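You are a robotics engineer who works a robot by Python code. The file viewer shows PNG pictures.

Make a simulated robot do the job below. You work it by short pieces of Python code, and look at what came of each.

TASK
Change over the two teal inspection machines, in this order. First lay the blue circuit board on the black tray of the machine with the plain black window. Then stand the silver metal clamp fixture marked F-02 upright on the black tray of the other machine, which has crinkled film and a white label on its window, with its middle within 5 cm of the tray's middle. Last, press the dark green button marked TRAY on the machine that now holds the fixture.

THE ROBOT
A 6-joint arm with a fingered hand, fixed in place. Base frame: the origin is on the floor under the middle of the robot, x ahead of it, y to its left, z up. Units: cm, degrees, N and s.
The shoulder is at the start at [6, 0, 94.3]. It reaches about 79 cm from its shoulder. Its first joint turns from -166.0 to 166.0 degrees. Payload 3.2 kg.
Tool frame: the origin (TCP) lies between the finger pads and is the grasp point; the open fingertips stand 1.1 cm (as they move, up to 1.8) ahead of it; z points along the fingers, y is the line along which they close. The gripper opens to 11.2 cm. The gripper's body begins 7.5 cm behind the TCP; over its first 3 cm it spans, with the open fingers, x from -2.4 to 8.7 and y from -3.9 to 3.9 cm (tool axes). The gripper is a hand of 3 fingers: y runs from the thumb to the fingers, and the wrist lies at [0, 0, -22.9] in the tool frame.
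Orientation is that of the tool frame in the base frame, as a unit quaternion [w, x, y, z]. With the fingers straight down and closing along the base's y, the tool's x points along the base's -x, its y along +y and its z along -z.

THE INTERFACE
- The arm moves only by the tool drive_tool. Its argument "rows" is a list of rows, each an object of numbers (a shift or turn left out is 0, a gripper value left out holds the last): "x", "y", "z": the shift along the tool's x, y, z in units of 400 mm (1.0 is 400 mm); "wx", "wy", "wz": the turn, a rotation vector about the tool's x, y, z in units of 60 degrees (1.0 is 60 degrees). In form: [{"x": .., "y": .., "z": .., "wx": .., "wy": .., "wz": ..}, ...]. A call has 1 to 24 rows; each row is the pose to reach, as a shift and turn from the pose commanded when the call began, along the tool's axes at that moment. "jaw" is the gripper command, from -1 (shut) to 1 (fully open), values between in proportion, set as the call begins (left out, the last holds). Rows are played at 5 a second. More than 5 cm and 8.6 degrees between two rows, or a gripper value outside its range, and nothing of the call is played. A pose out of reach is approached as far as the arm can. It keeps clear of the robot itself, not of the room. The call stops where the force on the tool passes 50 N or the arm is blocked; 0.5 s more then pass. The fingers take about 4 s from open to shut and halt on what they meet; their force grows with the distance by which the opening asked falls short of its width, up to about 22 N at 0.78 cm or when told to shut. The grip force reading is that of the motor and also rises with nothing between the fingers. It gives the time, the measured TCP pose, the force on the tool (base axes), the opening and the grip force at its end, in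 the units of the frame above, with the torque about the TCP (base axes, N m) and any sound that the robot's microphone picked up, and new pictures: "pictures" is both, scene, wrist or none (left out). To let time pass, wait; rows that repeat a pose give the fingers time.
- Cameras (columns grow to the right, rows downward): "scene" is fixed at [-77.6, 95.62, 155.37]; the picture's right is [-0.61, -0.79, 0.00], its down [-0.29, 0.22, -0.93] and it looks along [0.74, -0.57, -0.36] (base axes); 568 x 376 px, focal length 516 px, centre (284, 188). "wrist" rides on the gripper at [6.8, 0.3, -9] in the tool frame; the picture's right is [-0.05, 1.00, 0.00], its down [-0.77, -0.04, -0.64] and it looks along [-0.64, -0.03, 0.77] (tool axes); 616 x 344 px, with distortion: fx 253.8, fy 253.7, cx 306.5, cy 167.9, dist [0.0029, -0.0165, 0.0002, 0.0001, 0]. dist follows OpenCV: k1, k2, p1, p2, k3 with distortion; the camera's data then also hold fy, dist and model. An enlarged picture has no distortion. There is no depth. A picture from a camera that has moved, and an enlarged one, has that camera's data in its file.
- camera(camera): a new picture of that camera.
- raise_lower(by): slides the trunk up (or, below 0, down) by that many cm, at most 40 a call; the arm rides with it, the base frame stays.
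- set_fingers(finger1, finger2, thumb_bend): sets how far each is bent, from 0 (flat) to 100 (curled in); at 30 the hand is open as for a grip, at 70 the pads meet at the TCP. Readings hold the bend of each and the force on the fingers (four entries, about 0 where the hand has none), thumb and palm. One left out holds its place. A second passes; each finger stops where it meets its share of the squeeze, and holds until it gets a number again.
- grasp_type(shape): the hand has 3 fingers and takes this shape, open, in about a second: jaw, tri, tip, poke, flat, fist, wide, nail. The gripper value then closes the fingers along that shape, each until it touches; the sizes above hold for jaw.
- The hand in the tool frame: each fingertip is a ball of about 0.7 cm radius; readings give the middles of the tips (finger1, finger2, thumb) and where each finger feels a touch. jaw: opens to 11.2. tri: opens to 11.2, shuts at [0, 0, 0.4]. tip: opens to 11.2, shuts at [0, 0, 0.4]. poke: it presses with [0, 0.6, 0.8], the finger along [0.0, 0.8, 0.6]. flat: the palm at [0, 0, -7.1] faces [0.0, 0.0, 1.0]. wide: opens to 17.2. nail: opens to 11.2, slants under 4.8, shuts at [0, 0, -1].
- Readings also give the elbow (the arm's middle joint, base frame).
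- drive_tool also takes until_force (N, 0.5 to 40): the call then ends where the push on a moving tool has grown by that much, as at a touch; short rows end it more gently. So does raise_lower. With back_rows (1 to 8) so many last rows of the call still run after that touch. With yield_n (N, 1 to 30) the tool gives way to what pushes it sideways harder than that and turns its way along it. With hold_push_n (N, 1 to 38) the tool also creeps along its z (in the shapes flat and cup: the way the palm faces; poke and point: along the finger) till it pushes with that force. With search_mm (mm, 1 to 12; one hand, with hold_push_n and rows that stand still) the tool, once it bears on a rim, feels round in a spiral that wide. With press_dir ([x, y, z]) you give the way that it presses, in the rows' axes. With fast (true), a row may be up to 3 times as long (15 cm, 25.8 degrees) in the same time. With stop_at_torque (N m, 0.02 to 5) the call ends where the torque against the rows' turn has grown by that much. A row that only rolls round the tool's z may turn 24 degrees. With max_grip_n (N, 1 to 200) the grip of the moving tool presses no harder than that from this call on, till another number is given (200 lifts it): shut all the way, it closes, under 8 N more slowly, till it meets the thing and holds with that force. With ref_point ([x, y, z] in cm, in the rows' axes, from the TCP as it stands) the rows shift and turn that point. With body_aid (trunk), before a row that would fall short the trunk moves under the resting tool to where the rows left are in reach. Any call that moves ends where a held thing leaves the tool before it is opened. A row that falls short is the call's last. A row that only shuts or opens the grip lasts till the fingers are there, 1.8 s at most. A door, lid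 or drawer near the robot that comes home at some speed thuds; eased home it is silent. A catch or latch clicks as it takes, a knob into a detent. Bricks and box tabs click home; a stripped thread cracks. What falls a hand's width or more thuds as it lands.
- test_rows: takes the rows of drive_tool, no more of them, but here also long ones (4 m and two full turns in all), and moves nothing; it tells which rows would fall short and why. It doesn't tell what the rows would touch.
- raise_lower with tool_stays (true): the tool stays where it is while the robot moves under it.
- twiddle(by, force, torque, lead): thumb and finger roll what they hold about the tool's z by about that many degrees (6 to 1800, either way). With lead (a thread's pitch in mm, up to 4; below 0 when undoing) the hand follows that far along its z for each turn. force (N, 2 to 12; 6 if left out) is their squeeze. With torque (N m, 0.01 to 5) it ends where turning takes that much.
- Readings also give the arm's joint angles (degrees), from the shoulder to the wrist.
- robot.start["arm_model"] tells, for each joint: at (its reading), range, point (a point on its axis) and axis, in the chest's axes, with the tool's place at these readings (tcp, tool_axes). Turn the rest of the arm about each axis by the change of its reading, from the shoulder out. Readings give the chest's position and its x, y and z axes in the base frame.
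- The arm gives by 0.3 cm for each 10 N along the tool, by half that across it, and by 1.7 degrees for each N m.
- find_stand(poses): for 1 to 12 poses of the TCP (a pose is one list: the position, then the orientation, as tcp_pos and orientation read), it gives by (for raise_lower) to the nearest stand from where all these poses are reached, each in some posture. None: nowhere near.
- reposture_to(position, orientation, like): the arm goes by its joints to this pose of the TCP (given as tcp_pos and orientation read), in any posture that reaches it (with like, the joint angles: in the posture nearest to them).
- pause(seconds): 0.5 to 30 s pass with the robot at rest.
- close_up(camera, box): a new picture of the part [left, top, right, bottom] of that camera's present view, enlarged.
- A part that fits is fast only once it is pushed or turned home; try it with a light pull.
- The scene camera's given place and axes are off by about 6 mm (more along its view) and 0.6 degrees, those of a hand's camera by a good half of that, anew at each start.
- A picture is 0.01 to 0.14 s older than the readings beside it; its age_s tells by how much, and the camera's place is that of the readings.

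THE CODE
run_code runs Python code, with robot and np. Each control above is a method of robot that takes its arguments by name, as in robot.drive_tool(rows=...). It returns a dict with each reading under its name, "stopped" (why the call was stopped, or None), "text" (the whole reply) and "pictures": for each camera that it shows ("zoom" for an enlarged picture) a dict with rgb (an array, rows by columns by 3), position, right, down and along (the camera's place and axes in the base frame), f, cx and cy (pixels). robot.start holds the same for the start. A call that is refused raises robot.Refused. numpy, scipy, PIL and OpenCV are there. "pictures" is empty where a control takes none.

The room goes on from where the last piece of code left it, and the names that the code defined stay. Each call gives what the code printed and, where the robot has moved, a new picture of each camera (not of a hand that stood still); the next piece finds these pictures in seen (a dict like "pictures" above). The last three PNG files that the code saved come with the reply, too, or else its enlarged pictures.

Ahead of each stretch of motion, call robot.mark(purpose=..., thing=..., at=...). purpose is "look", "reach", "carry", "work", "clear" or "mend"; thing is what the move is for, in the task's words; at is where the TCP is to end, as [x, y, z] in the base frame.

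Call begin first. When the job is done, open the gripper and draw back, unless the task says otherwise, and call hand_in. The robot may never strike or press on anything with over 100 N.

Request:
begin()

```text
The code runs in /workdir/runs/start0.
time_s: 0.0
tcp_pos: [39.82, -5.93, 113.38]
orientation: [0.002, 0.001, 1.0, 0.001]
contact_force: [0.5, 0.1, 0.6]
ft_torque: [0.02, 0.01, 0.01]
finger_gap: 11.2
grip_force: 0.0
shape: jaw
bend: [30.0, 30.0, 30.0]
finger forces: [0.0, 0.0, 0.0, 0.0, 0.0, 0.1]
fingertips: [[1.01, 6.19, 0.52], [-0.98, 6.19, 0.55], [-0.02, -6.23, 0.36]]
joint angles: [10.1, 19.0, 0.0, 43.3, -72.4, 162.1, -172.5]
elbow: [18.47, -2.0, 121.15]
trunk travel left (down, up): [-42.6, 16.4]
chest position: [0.04, 0.09, 94.37]
chest axes: [[1.0, 0.0004, 0.0], [-0.0004, 1.0, -0.0001], [0.0, 0.0001, 1.0]]
at 0 s; pictures: scene, wrist
```

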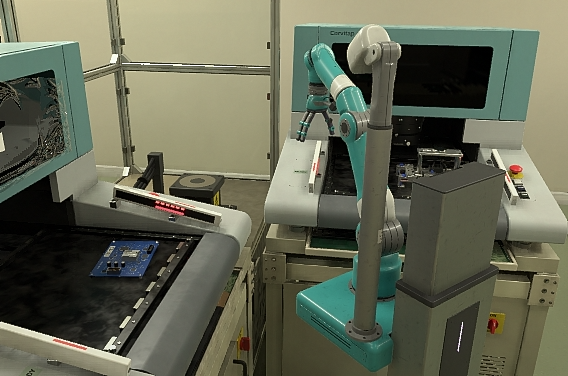

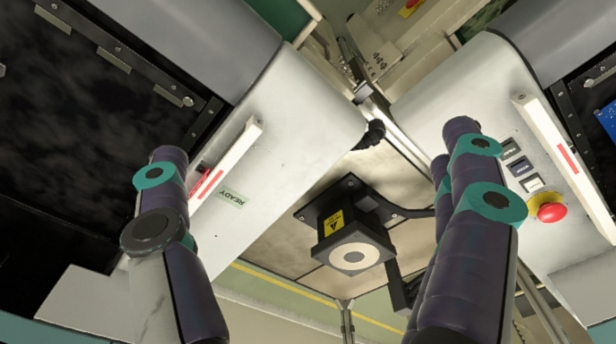

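```python
from PIL import Image
import json
s=robot.start
for k,v in s.items():
    if k!='pictures': print(k,v)
for k,p in s['pictures'].items():
    print(k,{a:b for a,b in p.items() if a!='rgb'})
z1=robot.close_up(camera='scene',box=[60,170,260,320])
z2=robot.close_up(camera='scene',box=[370,125,500,215])
z3=robot.close_up(camera='scene',box=[80,225,170,290])
print({a:(b if a!='rgb' else b.shape) for a,b in z1['pictures']['zoom'].items()})
```

```text
stopped None
text time_s: 0.0
tcp_pos: [39.82, -5.93, 113.38]
orientation: [0.002, 0.001, 1.0, 0.001]
contact_force: [0.5, 0.1, 0.6]
ft_torque: [0.02, 0.01, 0.01]
finger_gap: 11.2
grip_force: 0.0
shape: jaw
bend: [30.0, 30.0, 30.0]
finger forces: [0.0, 0.0, 0.0, 0.0, 0.0, 0.1]
fingertips: [[1.01, 6.19, 0.52], [-0.98, 6.19, 0.55], [-0.02, -6.23, 0.36]]
joint angles: [10.1, 19.0, 0.0, 43.3, -72.4, 162.1, -172.5]
elbow: [18.47, -2.0, 121.15]
trunk travel left (down, up): [-42.6, 16.4]
chest position: [0.04, 0.09, 94.37]
chest axes: [[1.0, 0.0004, 0.0], [-0.0004, 1.0, -0.0001], [0.0, 0.0001, 1.0]]
time_s 0.0
tcp_pos [39.82, -5.93, 113.38]
orientation [0.002, 0.001, 1.0, 0.001]
contact_force [0.5, 0.1, 0.6]
ft_torque [0.02, 0.01, 0.01]
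finger_gap 11.2
grip_force 0.0
shape jaw
bend [30.0, 30.0, 30.0]
finger forces [0.0, 0.0, 0.0, 0.0, 0.0, 0.1]
fingertips [[1.01, 6.19, 0.52], [-0.98, 6.19, 0.55], [-0.02, -6.23, 0.36]]
joint angles [10.1, 19.0, 0.0, 43.3, -72.4, 162.1, -172.5]
elbow [18.47, -2.0, 121.15]
trunk travel left (down, up) [-42.6, 16.4]
chest position [0.04, 0.09, 94.37]
chest axes [[1.0, 0.0004, 0.0], [-0.0004, 1.0, -0.0001], [0.0, 0.0001, 1.0]]
arm_model {'at': [10.08, 18.96, 0.0, 43.25, -72.39, 162.11, -172.46], 'range': [[-164.0, 164.0], [-84.0, 118.0], [0.0, 0.0], [2.0, 147.0], [-164.0, 164.0], [-164.0, 164.0], [-172.0, 172.0]], 'point': [[6.0, 0.0, -15.22], [6.0, -0.01, 0.01], [8.84, -0.51, 8.4], [18.62, -2.25, 26.88], [24.35, -3.27, 33.77], [39.82, -6.02, 42.05], [39.85, -6.01, 35.05]], 'axis': [[0.0, 0.0001, -1.0], [0.175, 0.9846, 0.0], [0.0, 0.0, 0.0], [0.175, 0.9846, 0.0], [0.8711, -0.1549, 0.4661], [0.8603, 0.1131, -0.4971], [0.0034, 0.0016, -1.0]], 'slides': [False, False, False, False, False, False, False], 'tcp': [39.9, -5.98, 19.18], 'tool_axes': [[-1.0, 0.0015, -0.0034], [0.0015, 1.0, 0.0016], [0.0034, 0.0016, -1.0]]}
scene {'position': array([-77.6 ,  95.62, 155.37]), 'right': array([-0.6075, -0.7943,  0.    ]), 'down': array([-0.2869,  0.2194, -0.9325]), 'along': array([ 0.7407, -0.5665, -0.3612]), 'f': 516.5, 'cx': 284.0, 'cy': 188.0, 'age_s': 0.121}
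wrist {'position': array([ 33.13,  -5.65, 122.4 ]), 'right': array([4.800e-02, 9.989e-01, 9.000e-04]), 'down': array([ 0.7682, -0.0374,  0.6391]), 'along': array([ 0.6384, -0.03  , -0.7691]), 'f': 253.8, 'cx': 306.5, 'cy': 167.9, 'fy': 253.7, 'dist': array([ 0.0029, -0.0165,  0.0002,  0.0001,  0.    ]), 'model': 'radial', 'age_s': 0.049}
{'position': array([-77.6 ,  95.62, 155.37]), 'right': array([-0.6075, -0.7943,  0.    ]), 'down': array([-0.2869,  0.2194, -0.9325]), 'along': array([ 0.7407, -0.5665, -0.3612]), 'f': 1294.8, 'cx': 594.8, 'cy': 45.1, 'age_s': 0.121, 'rgb': (376, 568, 3)}
at 0 s; pictures: 002_zoom.png, 003_zoom.png, 004_zoom.png
```

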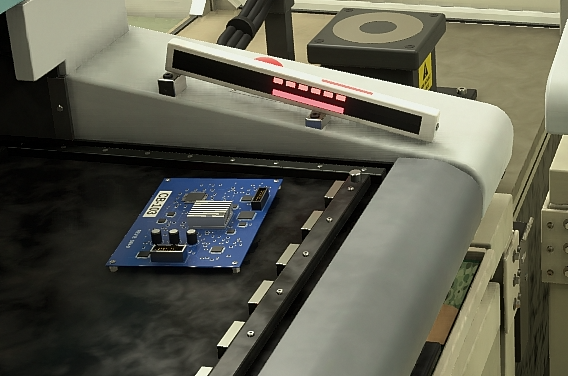

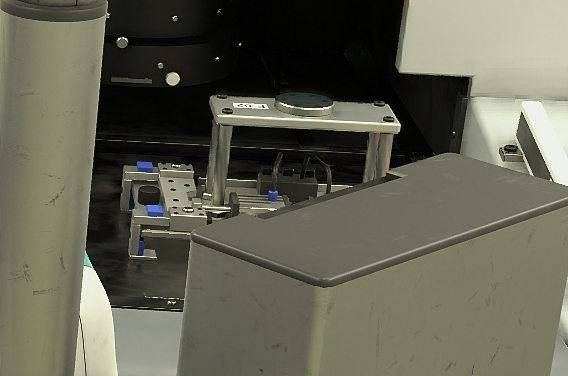

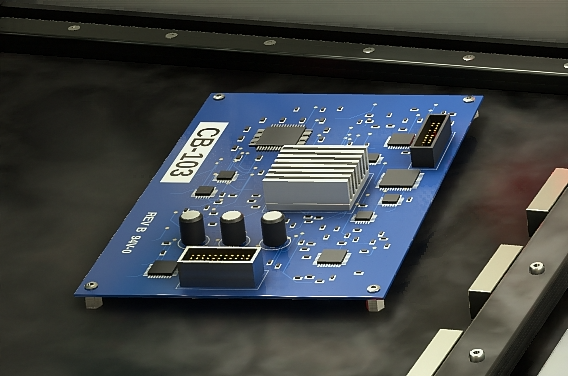

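```python
import cv2
def save(p,name,scale=1):
    im=Image.fromarray(p['rgb'])
    if scale!=1: im=im.resize((int(im.width*scale),int(im.height*scale)),Image.LANCZOS)
    im.save(name)
def zoom(cam,box):
    return robot.close_up(camera=cam,box=box)['pictures']['zoom']
def mosaic(cam,box,nx,ny,name):
    l,t,r,b=box
    w=(r-l)/nx;h=(b-t)/ny
    rows=[]
    for j in range(ny):
        rows.append(np.hstack([zoom(cam,[l+i*w,t+j*h,l+(i+1)*w,t+(j+1)*h])['rgb'] for i in range(nx)]))
    im=np.vstack(rows); Image.fromarray(im).save(name); return im
S3=mosaic('scene',[0,0,568,376],3,3,'scene3.png')
W3=mosaic('wrist',[0,0,616,344],2,2,'wrist3.png')
print(S3.shape,W3.shape)
```

```text
(1128, 1704, 3) (692, 1232, 3)
at 0 s; pictures: scene3.png, wrist3.png
```

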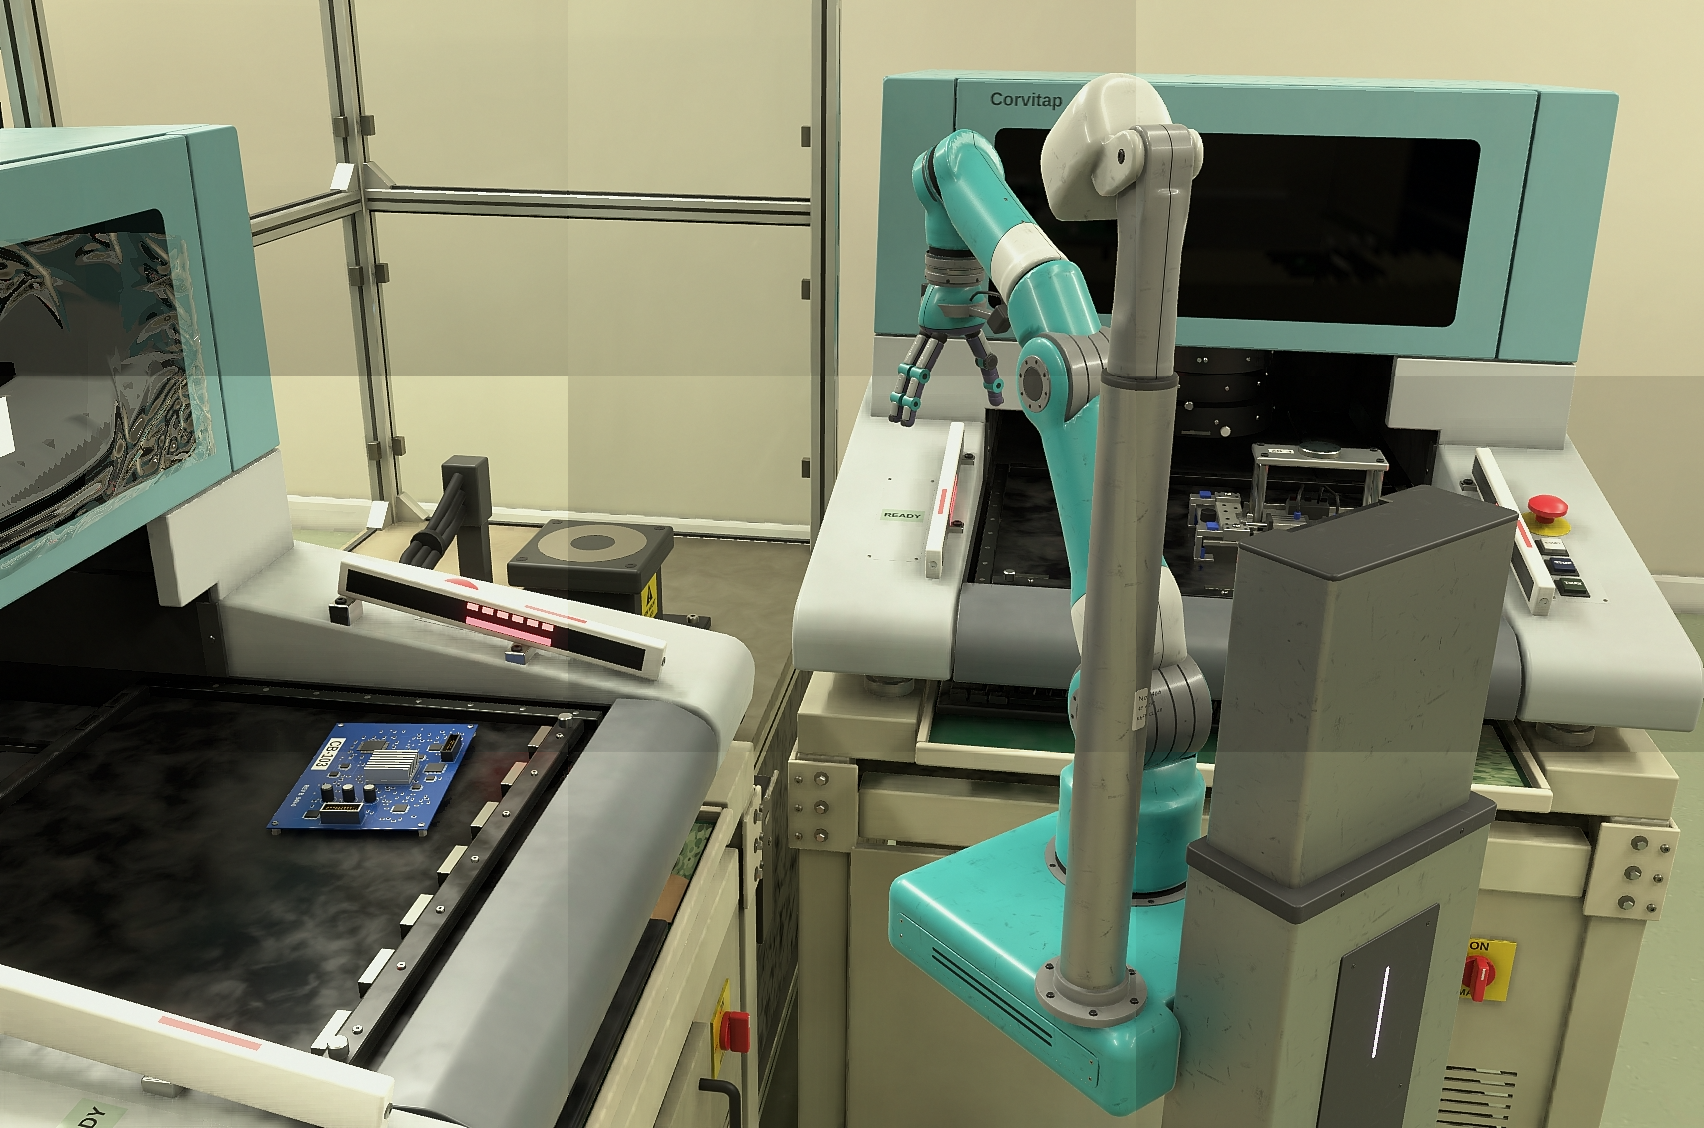

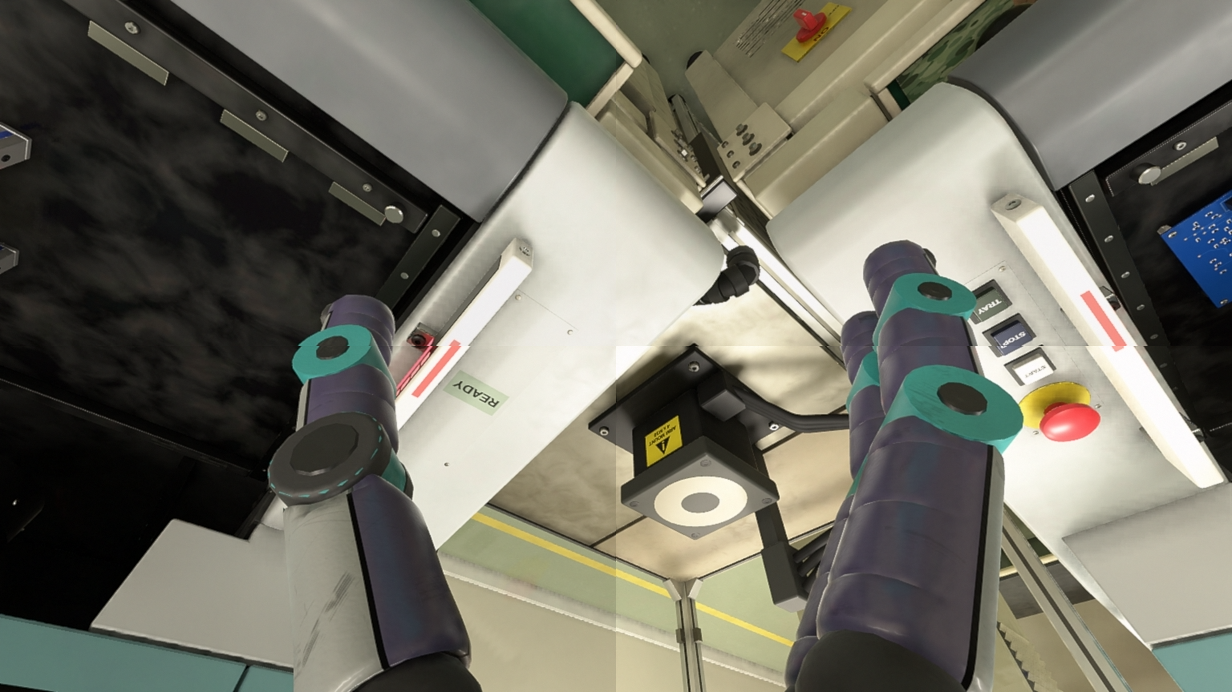

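```python
from scipy.spatial.transform import Rotation as Rot
def ray(p,u,v):
    if 'dist' in p and p['dist'] is not None:
        K=np.array([[p['f'],0,p['cx']],[0,p.get('fy',p['f']),p['cy']],[0,0,1]])
        x,y=cv2.undistortPoints(np.array([[[u,v]]],float),K,np.array(p['dist']))[0,0]
    else:
        x=(u-p['cx'])/p['f']; y=(v-p['cy'])/p.get('fy',p['f'])
    d=np.array(p['along'])+x*np.array(p['right'])+y*np.array(p['down'])
    return np.array(p['position'],float),d/np.linalg.norm(d)
def tri(*rs):
    A=np.zeros((3,3));b=np.zeros(3)
    for o,d in rs:
        M=np.eye(3)-np.outer(d,d);A+=M;b+=M@o
    X=np.linalg.solve(A,b)
    return X,[round(float(np.linalg.norm(np.cross(X-o,d))),2) for o,d in rs]
def onz(r,z):
    o,d=r; return o+d*(z-o[2])/d[2]
def proj(p,X):
    v=np.array(X,float)-p['position']; z=v@p['along']
    return np.array([p['cx']+p['f']*(v@p['right'])/z,p['cy']+p.get('fy',p['f'])*(v@p['down'])/z])
np.set_printoptions(precision=2,suppress=True)
SC=s['pictures']['scene']; W0=s['pictures']['wrist']
def s3(u,v): return ray(SC,u/3,v/3)
wz1=zoom('wrist',[496,60,616,160]); wz2=zoom('wrist',[466,120,566,230]); wz3=zoom('wrist',[0,0,240,150])
for n,p in (('wz1',wz1),('wz2',wz2),('wz3',wz3)): save(p,n+'.png',2); print(p['rgb'].shape,p['f'],p['cx'],p['cy'])
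for n,a,b in [('knobB',(565,718),(1150,175)),('boardc',(477,724),(1160,231)),('knobA',(1010,573),(394,214)),('ready',(902,516),(476,392))]:
    print(n,tri(s3(*a),ray(W0,b[0]/2,b[1]/2-0.5)))
```

```text
(346, 616, 3) 830.2 -509.8 372.5
(346, 616, 3) 785.1 -347.6 151.0
(346, 616, 3) 536.8 727.8 384.3
knobB (array([49.61, 34.39, 85.5 ]), [0.13, 0.13])
boardc (array([55.91, 40.73, 83.86]), [0.32, 0.32])
knobA (array([ 48.87, -23.64,  87.23]), [1.04, 1.04])
ready (array([ 63.42, -19.25,  91.71]), [0.72, 0.72])
at 0 s; pictures: wz1.png, wz2.png, wz3.png
```

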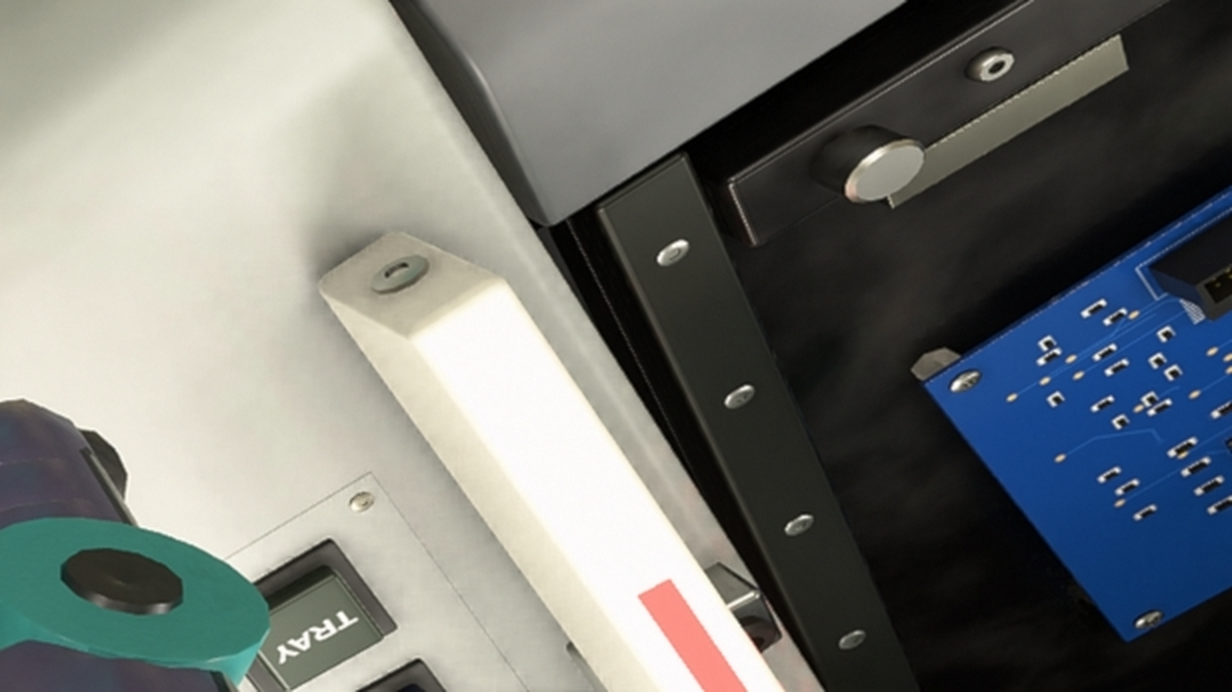

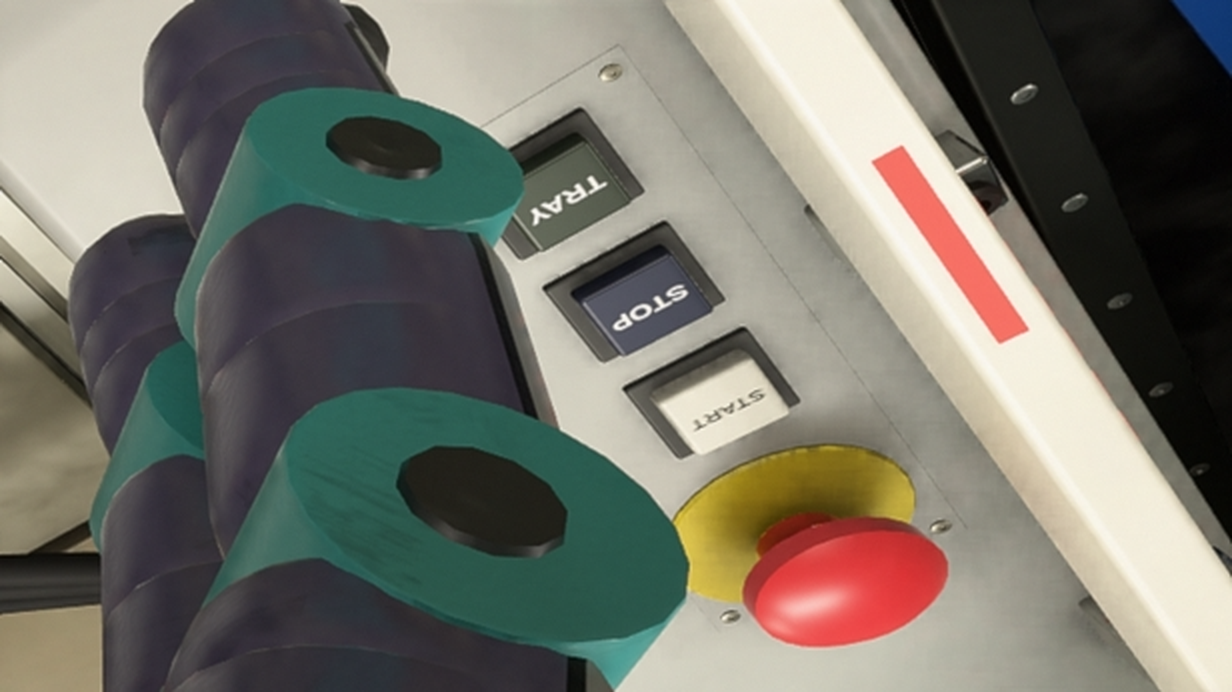

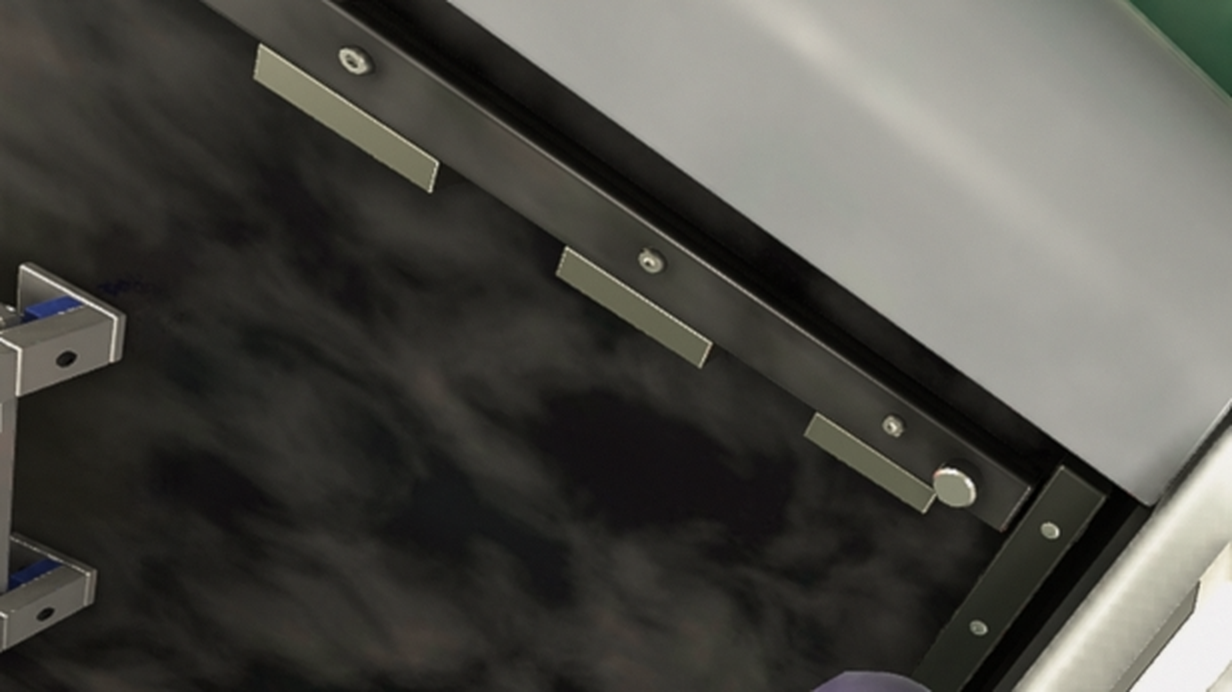

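```python
sz1=zoom('scene',[125,215,215,275]); sz2=zoom('scene',[300,160,390,220]); sz3=zoom('scene',[385,135,475,195])
for n,p in (('sz1',sz1),('sz2',sz2),('sz3',sz3)): save(p,n+'.png',2); print(p['rgb'].shape,p['f'],p['cx'],p['cy'])
Z3=z3['pictures']['zoom']; print(Z3['f'],Z3['cx'],Z3['cy'])
```

```text
(376, 568, 3) 3236.9 998.4 -169.2
(376, 568, 3) 3236.9 -98.3 175.5
(376, 568, 3) 3236.9 -630.9 332.1
2987.9 1203.8 -214.0
at 0 s; pictures: sz1.png, sz2.png, sz3.png
```

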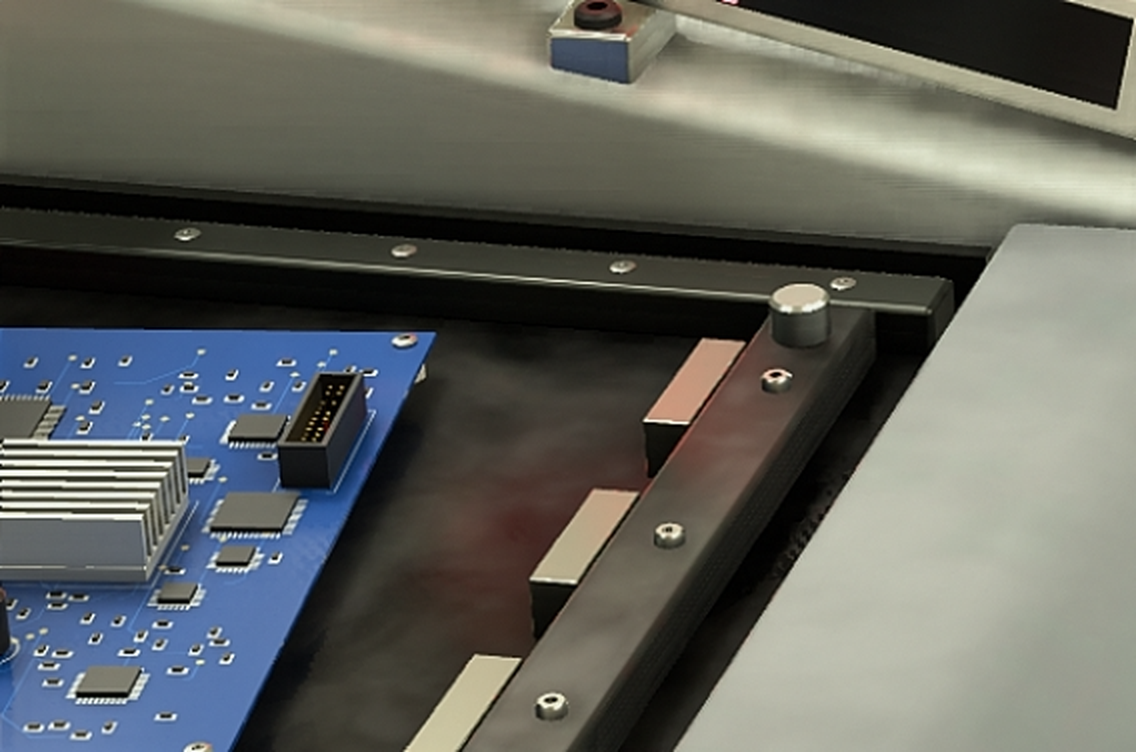

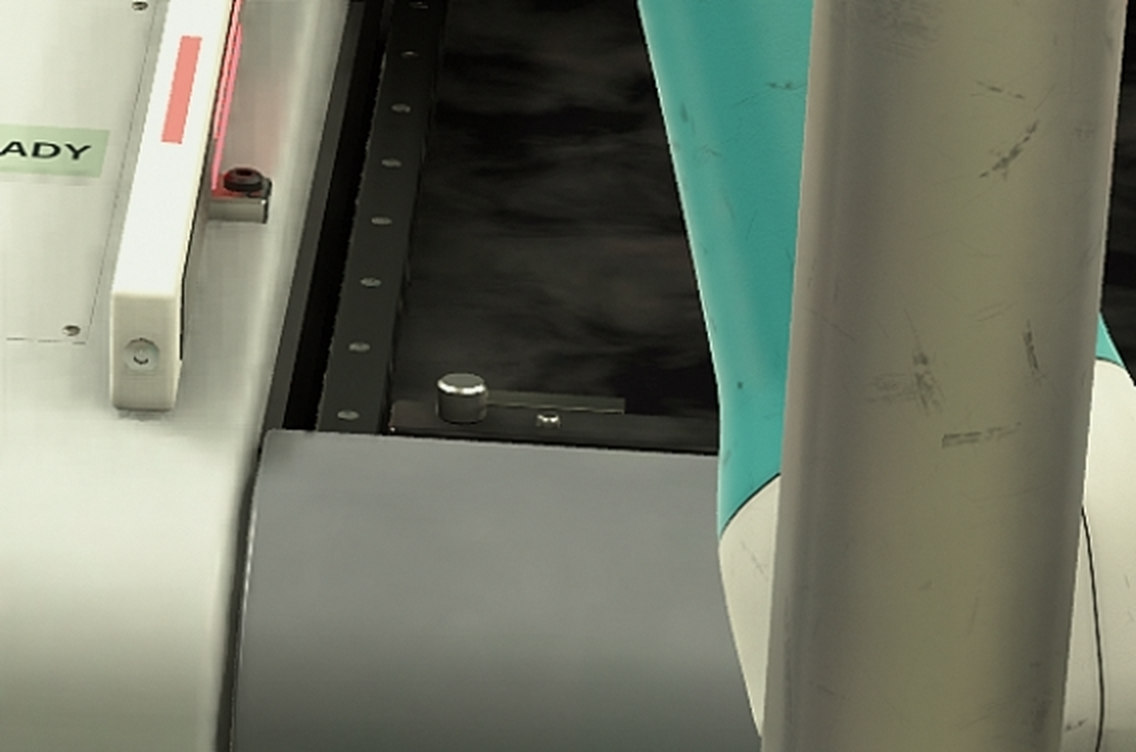

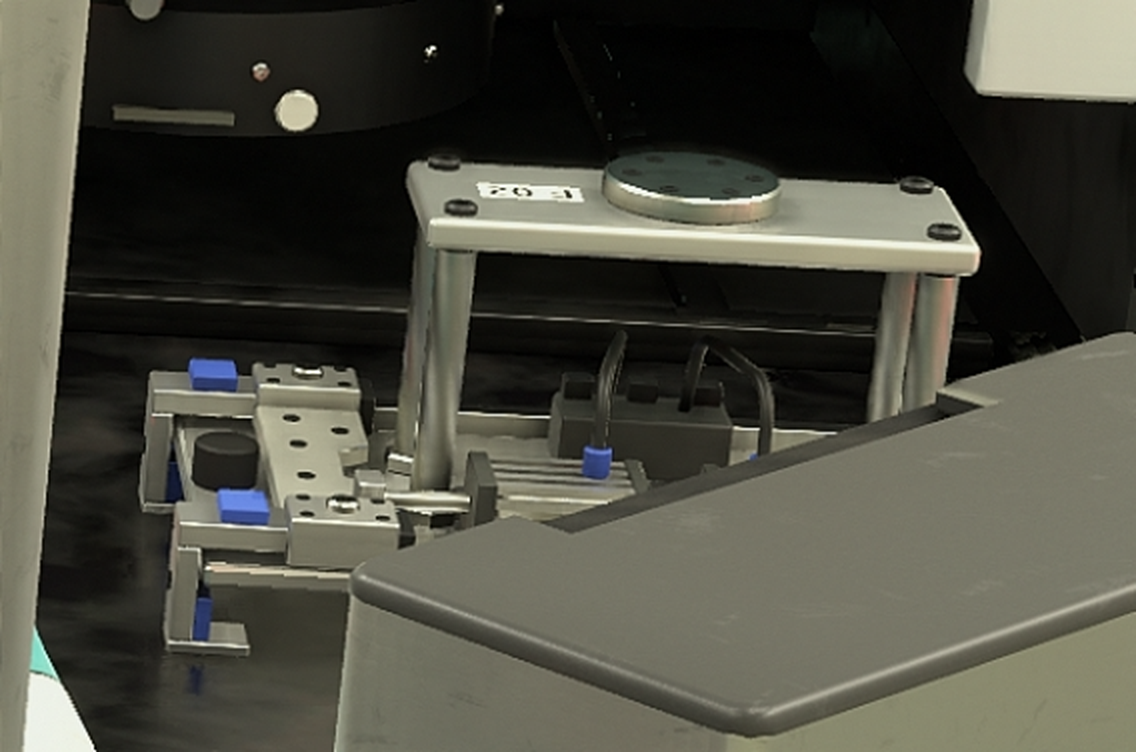

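```python
def r2(p,u,v): return ray(p,u/2,v/2)
obs={
'knobB':[(sz1,800,298),(wz1,885,171)],
'fB1':[(sz1,777,376),(wz1,994,66)],
'sB1':[(sz1,843,283),(wz1,672,252)],
'sB2':[(sz1,622,266),(wz1,739,396)],
'sB3':[(sz1,403,250),(wz1,798,524)],
'sB4':[(sz1,187,233),(wz1,851,638)],
'bs1':[(sz1,404,340),(wz1,965,381)],
'bc1':[(sz1,437,332),(wz1,922,382)],
'bs2':[(Z3,438,192),(wz1,1148,620)],
'knobA':[(sz2,461,383),(wz3,956,487)],
'fA1':[(sz2,547,417),(wz3,893,426)],
'sA1':[(sz2,348,414),(wz3,1049,530)],
'sA2':[(sz2,359,346),(wz3,978,628)],
}
for n,o in obs.items(): print(n,*tri(*[r2(*a) for a in o]))
def ortho(p,z,xr,yr,res=0.1,img=None,sc=1):
    xs=np.arange(xr[1],xr[0],-res); ys=np.arange(yr[1],yr[0],-res)
    Y,X=np.meshgrid(ys,xs); P=np.stack([X,Y,np.full_like(X,z)],-1)-p['position']
    zz=P@p['along']; u=p['cx']+p['f']*(P@p['right'])/zz; v=p['cy']+p['f']*(P@p['down'])/zz
    u[zz<0]=-1
    im=cv2.remap(p['rgb'] if img is None else img,(u*sc-0.5).astype('f4'),(v*sc-0.5).astype('f4'),cv2.INTER_LINEAR).copy()
    for x in range(int(np.ceil(xr[0]/10))*10,int(xr[1])+1,10):
        r=int((xr[1]-x)/res); cv2.line(im,(0,r),(im.shape[1],r),(255,255,0),1); cv2.putText(im,f'x{x}',(2,r-2),0,0.45,(255,0,0),1)
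    for y in range(int(np.ceil(yr[0]/10))*10,int(yr[1])+1,10):
        c=int((yr[1]-y)/res); cv2.line(im,(c,0),(c,im.shape[0]),(255,255,0),1); cv2.putText(im,f'y{y}',(c+2,12),0,0.45,(255,0,0),1)
    return im
Image.fromarray(ortho(SC,84,(-20,120),(-110,115),0.16,S3,3)).save('o.png')
```

```text
knobB [48.41 35.   86.48] [0.29, 0.29]
fB1 [46.52 36.64 85.72] [0.29, 0.29]
sB1 [50.67 32.74 85.27] [0.28, 0.28]
sB2 [54.57 36.6  85.33] [0.24, 0.24]
sB3 [58.47 40.46 85.37] [0.2, 0.2]
sB4 [62.34 44.3  85.42] [0.15, 0.15]
bs1 [54.59 42.25 85.07] [0.22, 0.22]
bc1 [54.66 41.37 84.96] [0.19, 0.19]
bs2 [62.32 52.38 85.18] [0.13, 0.13]
knobA [ 48.37 -24.02  87.45] [0.35, 0.35]
fA1 [ 46.54 -25.83  86.52] [0.27, 0.27]
sA1 [ 50.64 -21.73  86.37] [0.37, 0.37]
sA2 [ 54.74 -25.83  86.25] [0.39, 0.39]
at 0 s; pictures: o.png
```

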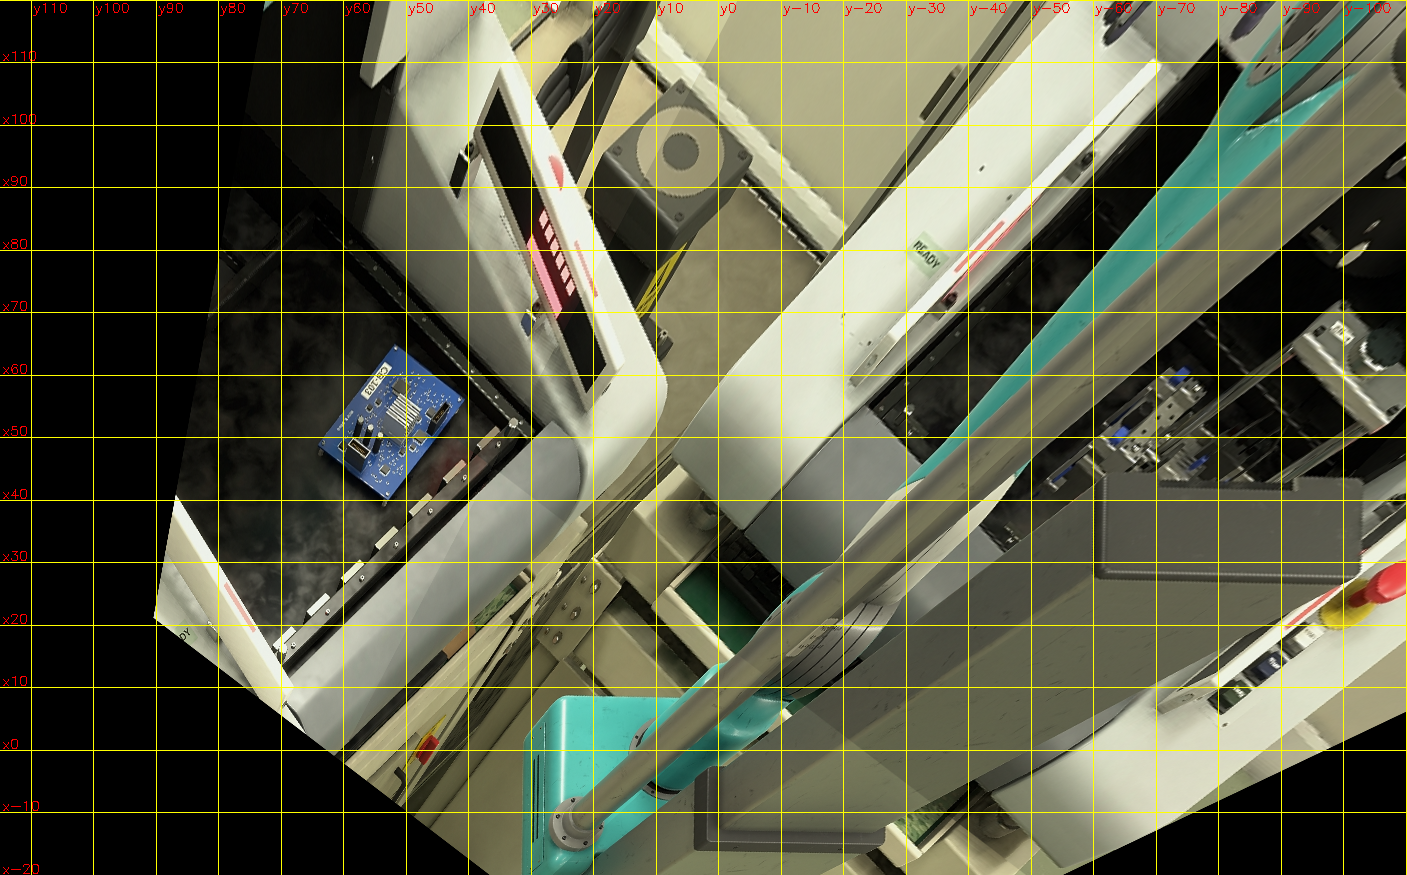

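```python
def bright(p,g=0.55):
    q=dict(p); q['rgb']=(255*(p['rgb']/255.)**g).astype('u1'); return q
sz4=zoom('scene',[0,190,120,270]); sz5=zoom('scene',[70,300,184,376]); sz6=zoom('scene',[460,100,568,215])
save(bright(sz4),'sz4.png',2);save(sz5,'sz5.png',2);save(sz6,'sz6.png',2)
```

```text
at 0 s; pictures: sz4.png, sz5.png, sz6.png
```

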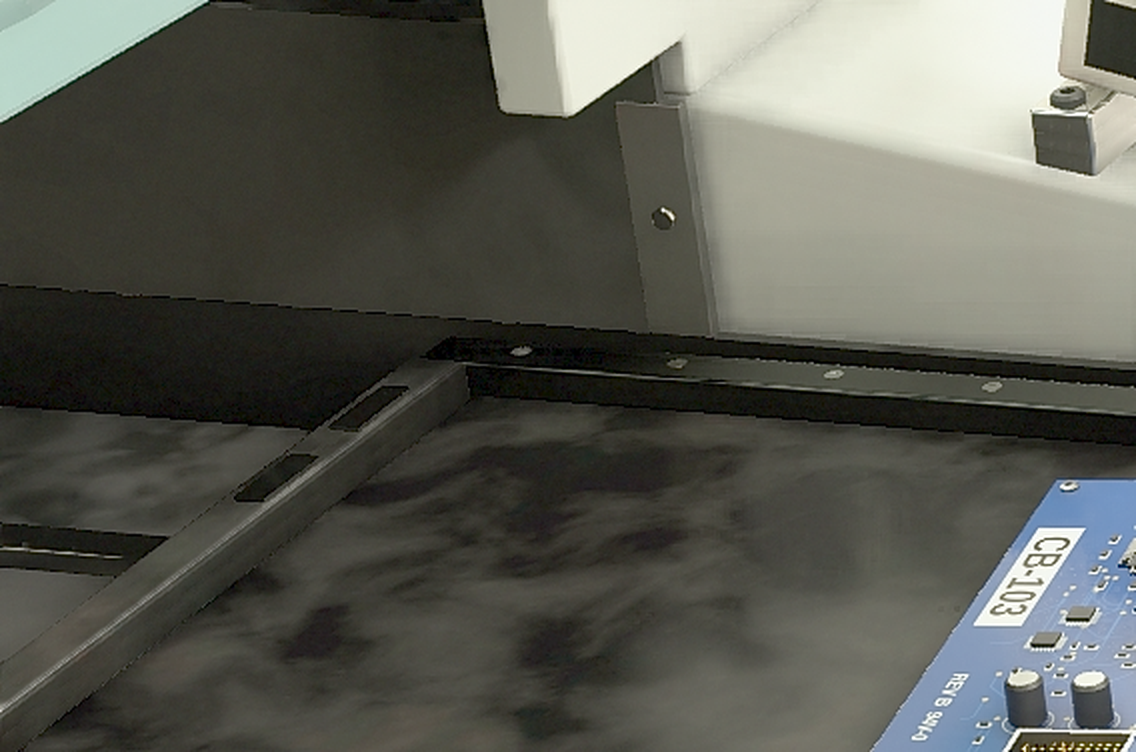

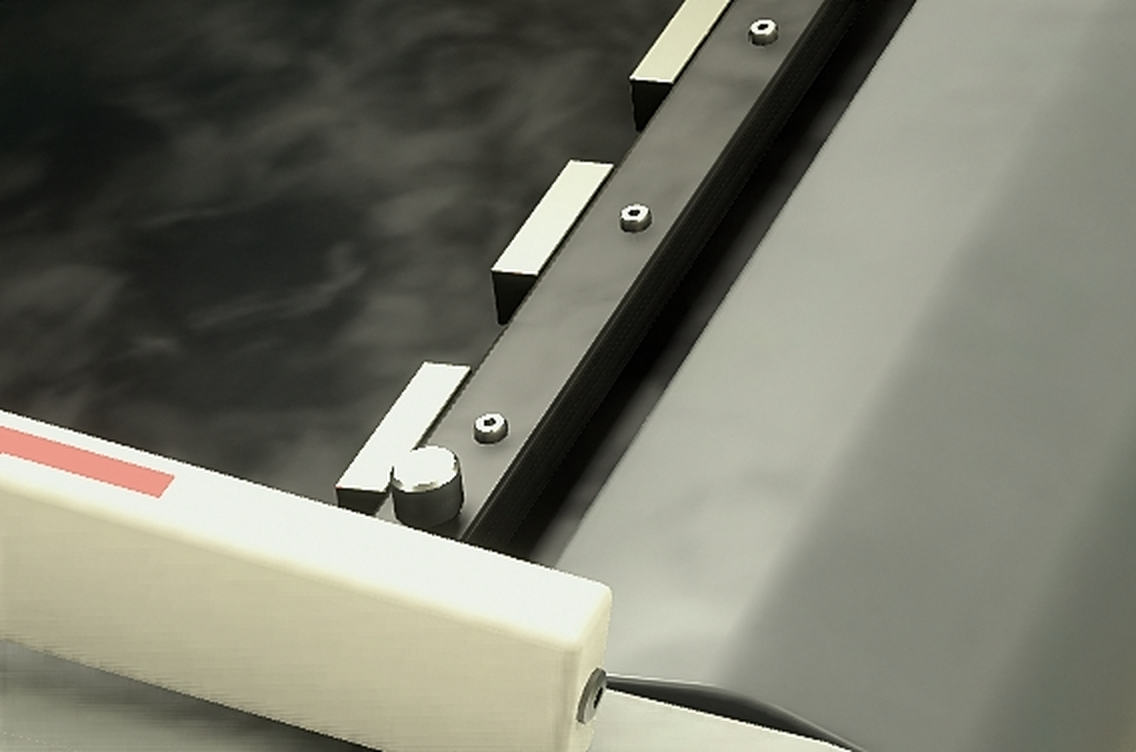

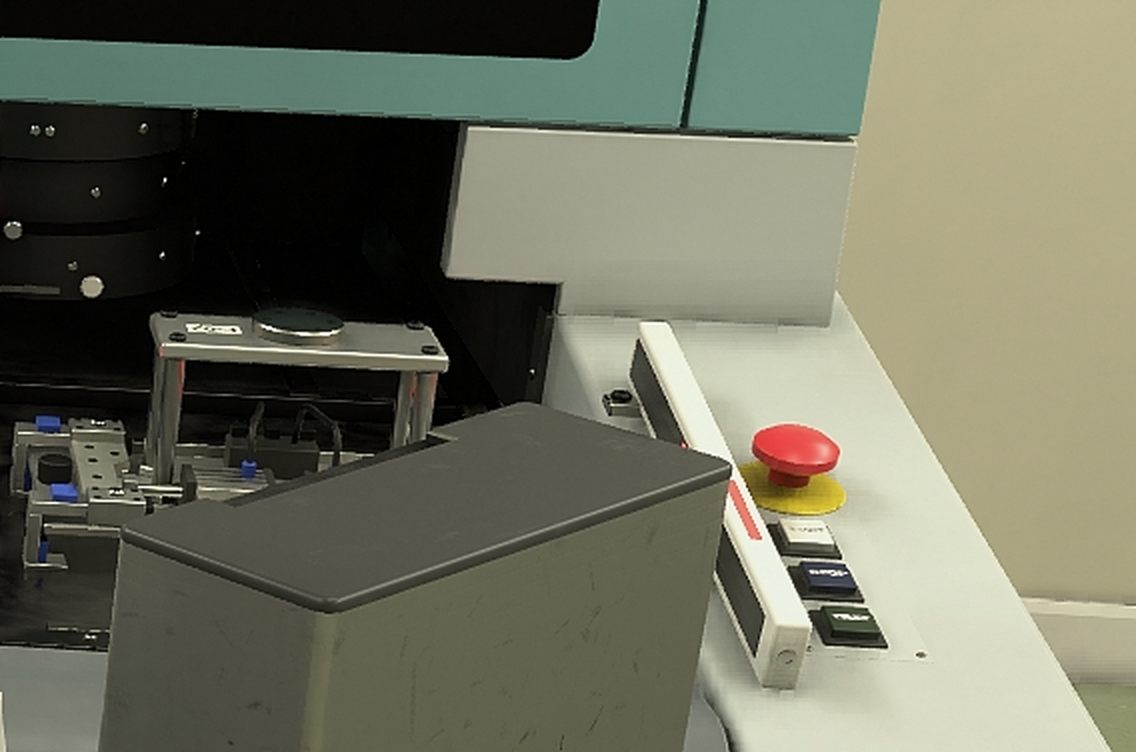

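```python
from scipy.optimize import least_squares
S3p=dict(SC); S3p.update(f=SC['f']*1.5,cx=SC['cx']*1.5,cy=SC['cy']*1.5)  # used with /2
def is_scene(p): return abs(p['position'][0]+77.6)<0.5
def corr(p,e):
    q=dict(p); R=np.array([p['right'],p['down'],p['along']]).T
    U,_,Vt=np.linalg.svd(R);R=U@Vt
    R2=R@Rot.from_rotvec(np.radians(e[3:])).as_matrix()
    q['position']=p['position']+R@e[:3]; q['right'],q['down'],q['along']=R2.T
    return q
MO=[ # machine, point, side(+1 left), pic,u,v
('B','knob',-1,sz1,800,298),('B','knob',-1,wz1,885,171),('B','knob',1,sz5,426,468),('A','knob',1,sz2,461,383),('A','knob',1,wz3,956,487),
('B','f1',-1,sz1,777,376),('B','f1',-1,wz1,994,66),('B','f1',1,sz5,490,423),('A','f1',1,sz2,547,417),('A','f1',1,wz3,893,426),
('B','f2',-1,sz1,669,531),('B','f2',1,sz5,635,213),('A','f2',1,wz3,651,261),
('B','f3',-1,sz1,551,702),('B','f3',1,sz5,763,28),('A','f3',1,wz3,353,60),
('B','s1',-1,sz1,843,283),('B','s1',-1,wz1,672,252),('A','s1',1,sz2,348,414),('A','s1',1,wz3,1049,530),
('B','s2',-1,sz1,622,266),('B','s2',-1,wz1,739,396),('A','s2',1,sz2,359,346),('A','s2',1,wz3,978,628),
('B','s3',-1,sz1,403,250),('B','s3',-1,wz1,798,524),('A','s3',1,sz2,370,282),
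('B','s4',-1,sz1,187,233),('B','s4',-1,wz1,851,638),('A','s4',1,sz2,380,220),
('B','tray',-1,wz2,570,198),('A','tray',-1,sz6,850,617),('B','stop',-1,wz2,650,305),('A','stop',-1,sz6,828,574),('B','start',-1,wz2,728,408),('A','start',-1,sz6,805,530),
('B','hb',-1,S3p,278,447),('A','hb',-1,sz6,860,136),('A','hb',1,S3p,874,335),
('B','ht',-1,S3p,237,127),('A','ht',-1,S3p,1618,93),('A','ht',1,S3p,885,78),
('B','gb',-1,sz4,568,117),('A','gb',-1,sz6,447,277),
('B','lc',-1,wz1,400,273),('A','lc',1,sz2,142,355),('B','lc',1,sz5,597,695),('A','lc',-1,sz6,786,658),
]
FO=[]  # free points: name,pic,u,v
def m2w(m,P):
    c,sn=np.cos(np.radians(m[2])),np.sin(np.radians(m[2]))
    return np.array([m[0]+c*P[0]-sn*P[1],m[1]+sn*P[0]+c*P[1],P[2]])
def w2m(m,X):
    c,sn=np.cos(np.radians(m[2])),np.sin(np.radians(m[2])); a=X[0]-m[0];b=X[1]-m[1]
    return np.array([c*a+sn*b,-sn*a+c*b,X[2]])
def bundle(verbose=True):
    global eS,eW,MA,MB,MP,FP
    names=sorted({o[1] for o in MO}); fn=sorted({o[0] for o in FO})
    x0=np.r_[np.zeros(12),31,-41,-45,31,52,45,np.tile([10,25,88.],len(names))]
    for n in fn: x0=np.r_[x0,tri(*[r2(*o[1:]) for o in FO if o[0]==n])[0]]
    def un(x):
        k=18+3*len(names)
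        return x[:6],x[6:12],x[12:15],x[15:18],dict(zip(names,x[18:k].reshape(-1,3))),dict(zip(fn,x[k:].reshape(-1,3)))
    def res(x):
        es,ew,ma,mb,P,F=un(x); r=[]
        for m,n,sd,p,u,v in MO:
            X=m2w(ma if m=='A' else mb,P[n]*[1,sd,1]); sc=is_scene(p)
            r+=list((proj(corr(p,es if sc else ew),X)-[u/2,v/2])/p['f']/(0.0005 if sc else 0.002)/(3 if n in('hb','ht','gb') else 1))
        for n,p,u,v in FO:
            sc=is_scene(p); r+=list((proj(corr(p,es if sc else ew),F[n])-[u/2,v/2])/p['f']/(0.0005 if sc else 0.002))
        r+=list(es/[.5,.5,.8,.5,.5,.5])+list(ew/.3)+[P['knob'][0]*100]
        return np.array(r)
    sol=least_squares(res,x0,loss='soft_l1',f_scale=2)
    eS,eW,MA,MB,MP,FP=un(sol.x); r=res(sol.x)
    print('rms',np.sqrt((r**2).mean()),'max',abs(r).max(),abs(r).argmax()//2); print('eS',eS,'eW',eW,'A',MA,'B',MB)
    if verbose:
        for n in names: print(n,MP[n])
    for n in fn: print(n,FP[n])
bundle()
def C(p): return corr(p,eS if is_scene(p) else eW)
def R2(p,u,v): return ray(C(p),u/2,v/2)
```

```text
rms 2.0647383695576402 max 12.190295225616437 44
eS [-0.23 -1.12 -0.23 -0.55 -0.27  0.14] eW [-0.03 -0.27  0.14  0.75  1.3   0.27] A [ 30.25 -40.12 -46.1 ] B [30.12 54.07 44.68]
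f1 [-0.15 22.36 86.12]
f2 [-0.11 14.67 86.19]
f3 [-0.09  7.13 86.28]
gb [37.84 23.63 96.37]
hb [ 38.1   46.5  105.88]
ht [ 36.63  45.11 139.98]
knob [-0.   24.92 86.88]
lc [-7.81 33.57 89.9 ]
s1 [ 0.06 28.14 85.5 ]
s2 [ 5.56 28.17 85.62]
s3 [11.04 28.08 85.65]
s4 [16.48 28.04 85.72]
start [10.29 38.62 90.47]
stop [ 5.48 38.68 89.8 ]
tray [ 0.88 38.71 89.16]
at 0 s; pictures: none, as the robot has not moved
```

```python
def m2w(m,P):
    c,sn=np.cos(np.radians(m[2])),np.sin(np.radians(m[2]))
    return np.array([m[0]+c*P[0]-sn*P[1],m[1]+sn*P[0]+c*P[1],P[2]])
def bundle(verbose=True,dzs=1.0,show=False):
    global eS,eW,MA,MB,MP,FP,dzA
    names=sorted({o[1] for o in MO}); fn=sorted({o[0] for o in FO})
    x0=np.r_[np.zeros(12),31,-41,-45,31,52,45,0,np.tile([10,25,88.],len(names))]
    for n in fn: x0=np.r_[x0,tri(*[r2(*o[1:]) for o in FO if o[0]==n])[0]]
    def un(x):
        k=19+3*len(names)
        return x[:6],x[6:12],x[12:15],x[15:18],x[18],dict(zip(names,x[19:k].reshape(-1,3))),dict(zip(fn,x[k:].reshape(-1,3)))
    def res(x):
        es,ew,ma,mb,dz,P,F=un(x); r=[]; cache={}
        def cc(p):
            if id(p) not in cache: cache[id(p)]=corr(p,es if is_scene(p) else ew)
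            return cache[id(p)]
        for m,n,sd,p,u,v in MO:
            X=m2w(ma if m=='A' else mb,P[n]*[1,sd,1])+[0,0,dz*(m=='A')]; sc=is_scene(p)
            r+=list((proj(cc(p),X)-[u/2,v/2])/p['f']/(0.0005 if sc else 0.002)/(3 if n in('hb','ht','gb') else 1))
        for n,p,u,v in FO:
            sc=is_scene(p); r+=list((proj(cc(p),F[n])-[u/2,v/2])/p['f']/(0.0005 if sc else 0.002))
        r+=list(es/[.5,.5,.8,.5,.5,.5])+list(ew/.3)+[P['knob'][0]*100,dz/dzs]
        return np.array(r)
    sol=least_squares(res,x0,loss='soft_l1',f_scale=2)
    eS,eW,MA,MB,dzA,MP,FP=un(sol.x); r=res(sol.x)
    print('rms',np.sqrt((r**2).mean()),'max',abs(r).max(),abs(r).argmax()//2); print('eS',eS,'eW',eW,'A',MA,'B',MB,'dz',dzA)
    if show:
        for i,o in enumerate([o[:3]+(is_scene(o[3]),) for o in MO]+[(o[0],is_scene(o[1])) for o in FO]):
            if abs(r[2*i:2*i+2]).max()>1.5: print('  ',o,r[2*i:2*i+2])
    if verbose:
        for n in names: print(n,MP[n])
    for n in fn: print(n,FP[n])
MO=[(o[0],o[1]+('L' if o[1]=='lc' and o[2]==1 else ''))+o[2:] for o in MO]
bundle(show=True)
```

```text
rms 1.175462632045711 max 8.935049202754167 47
eS [-0.14 -0.1   0.01  0.13 -0.15 -0.69] eW [-0.03 -0.05 -0.    0.08 -0.09 -0.09] A [ 30.22 -41.05 -45.06] B [30.75 52.9  44.97] dz 2.23184135036853
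   ('B', 'lc', -1, np.False_) [2.78 0.57]
   ('A', 'lcL', 1, np.True_) [-1.81  6.11]
   ('A', 'lc', -1, np.True_) [2.07 8.94]
f1 [-0.17 22.61 85.62]
f2 [-0.17 15.06 85.62]
f3 [-0.15  7.5  85.62]
gb [38.27 23.88 95.86]
hb [ 38.53  46.69 105.61]
ht [ 37.95  45.6  139.77]
knob [-0.   25.13 86.39]
lc [-7.06 33.58 88.48]
lcL [-7.74 33.8  88.99]
s1 [ 0.04 28.31 85.17]
s2 [ 5.57 28.33 85.17]
s3 [11.09 28.34 85.15]
s4 [16.58 28.36 85.16]
start [10.54 38.72 90.07]
stop [ 5.78 38.72 89.35]
tray [ 1.21 38.69 88.67]
at 0 s; pictures: none, as the robot has not moved
```

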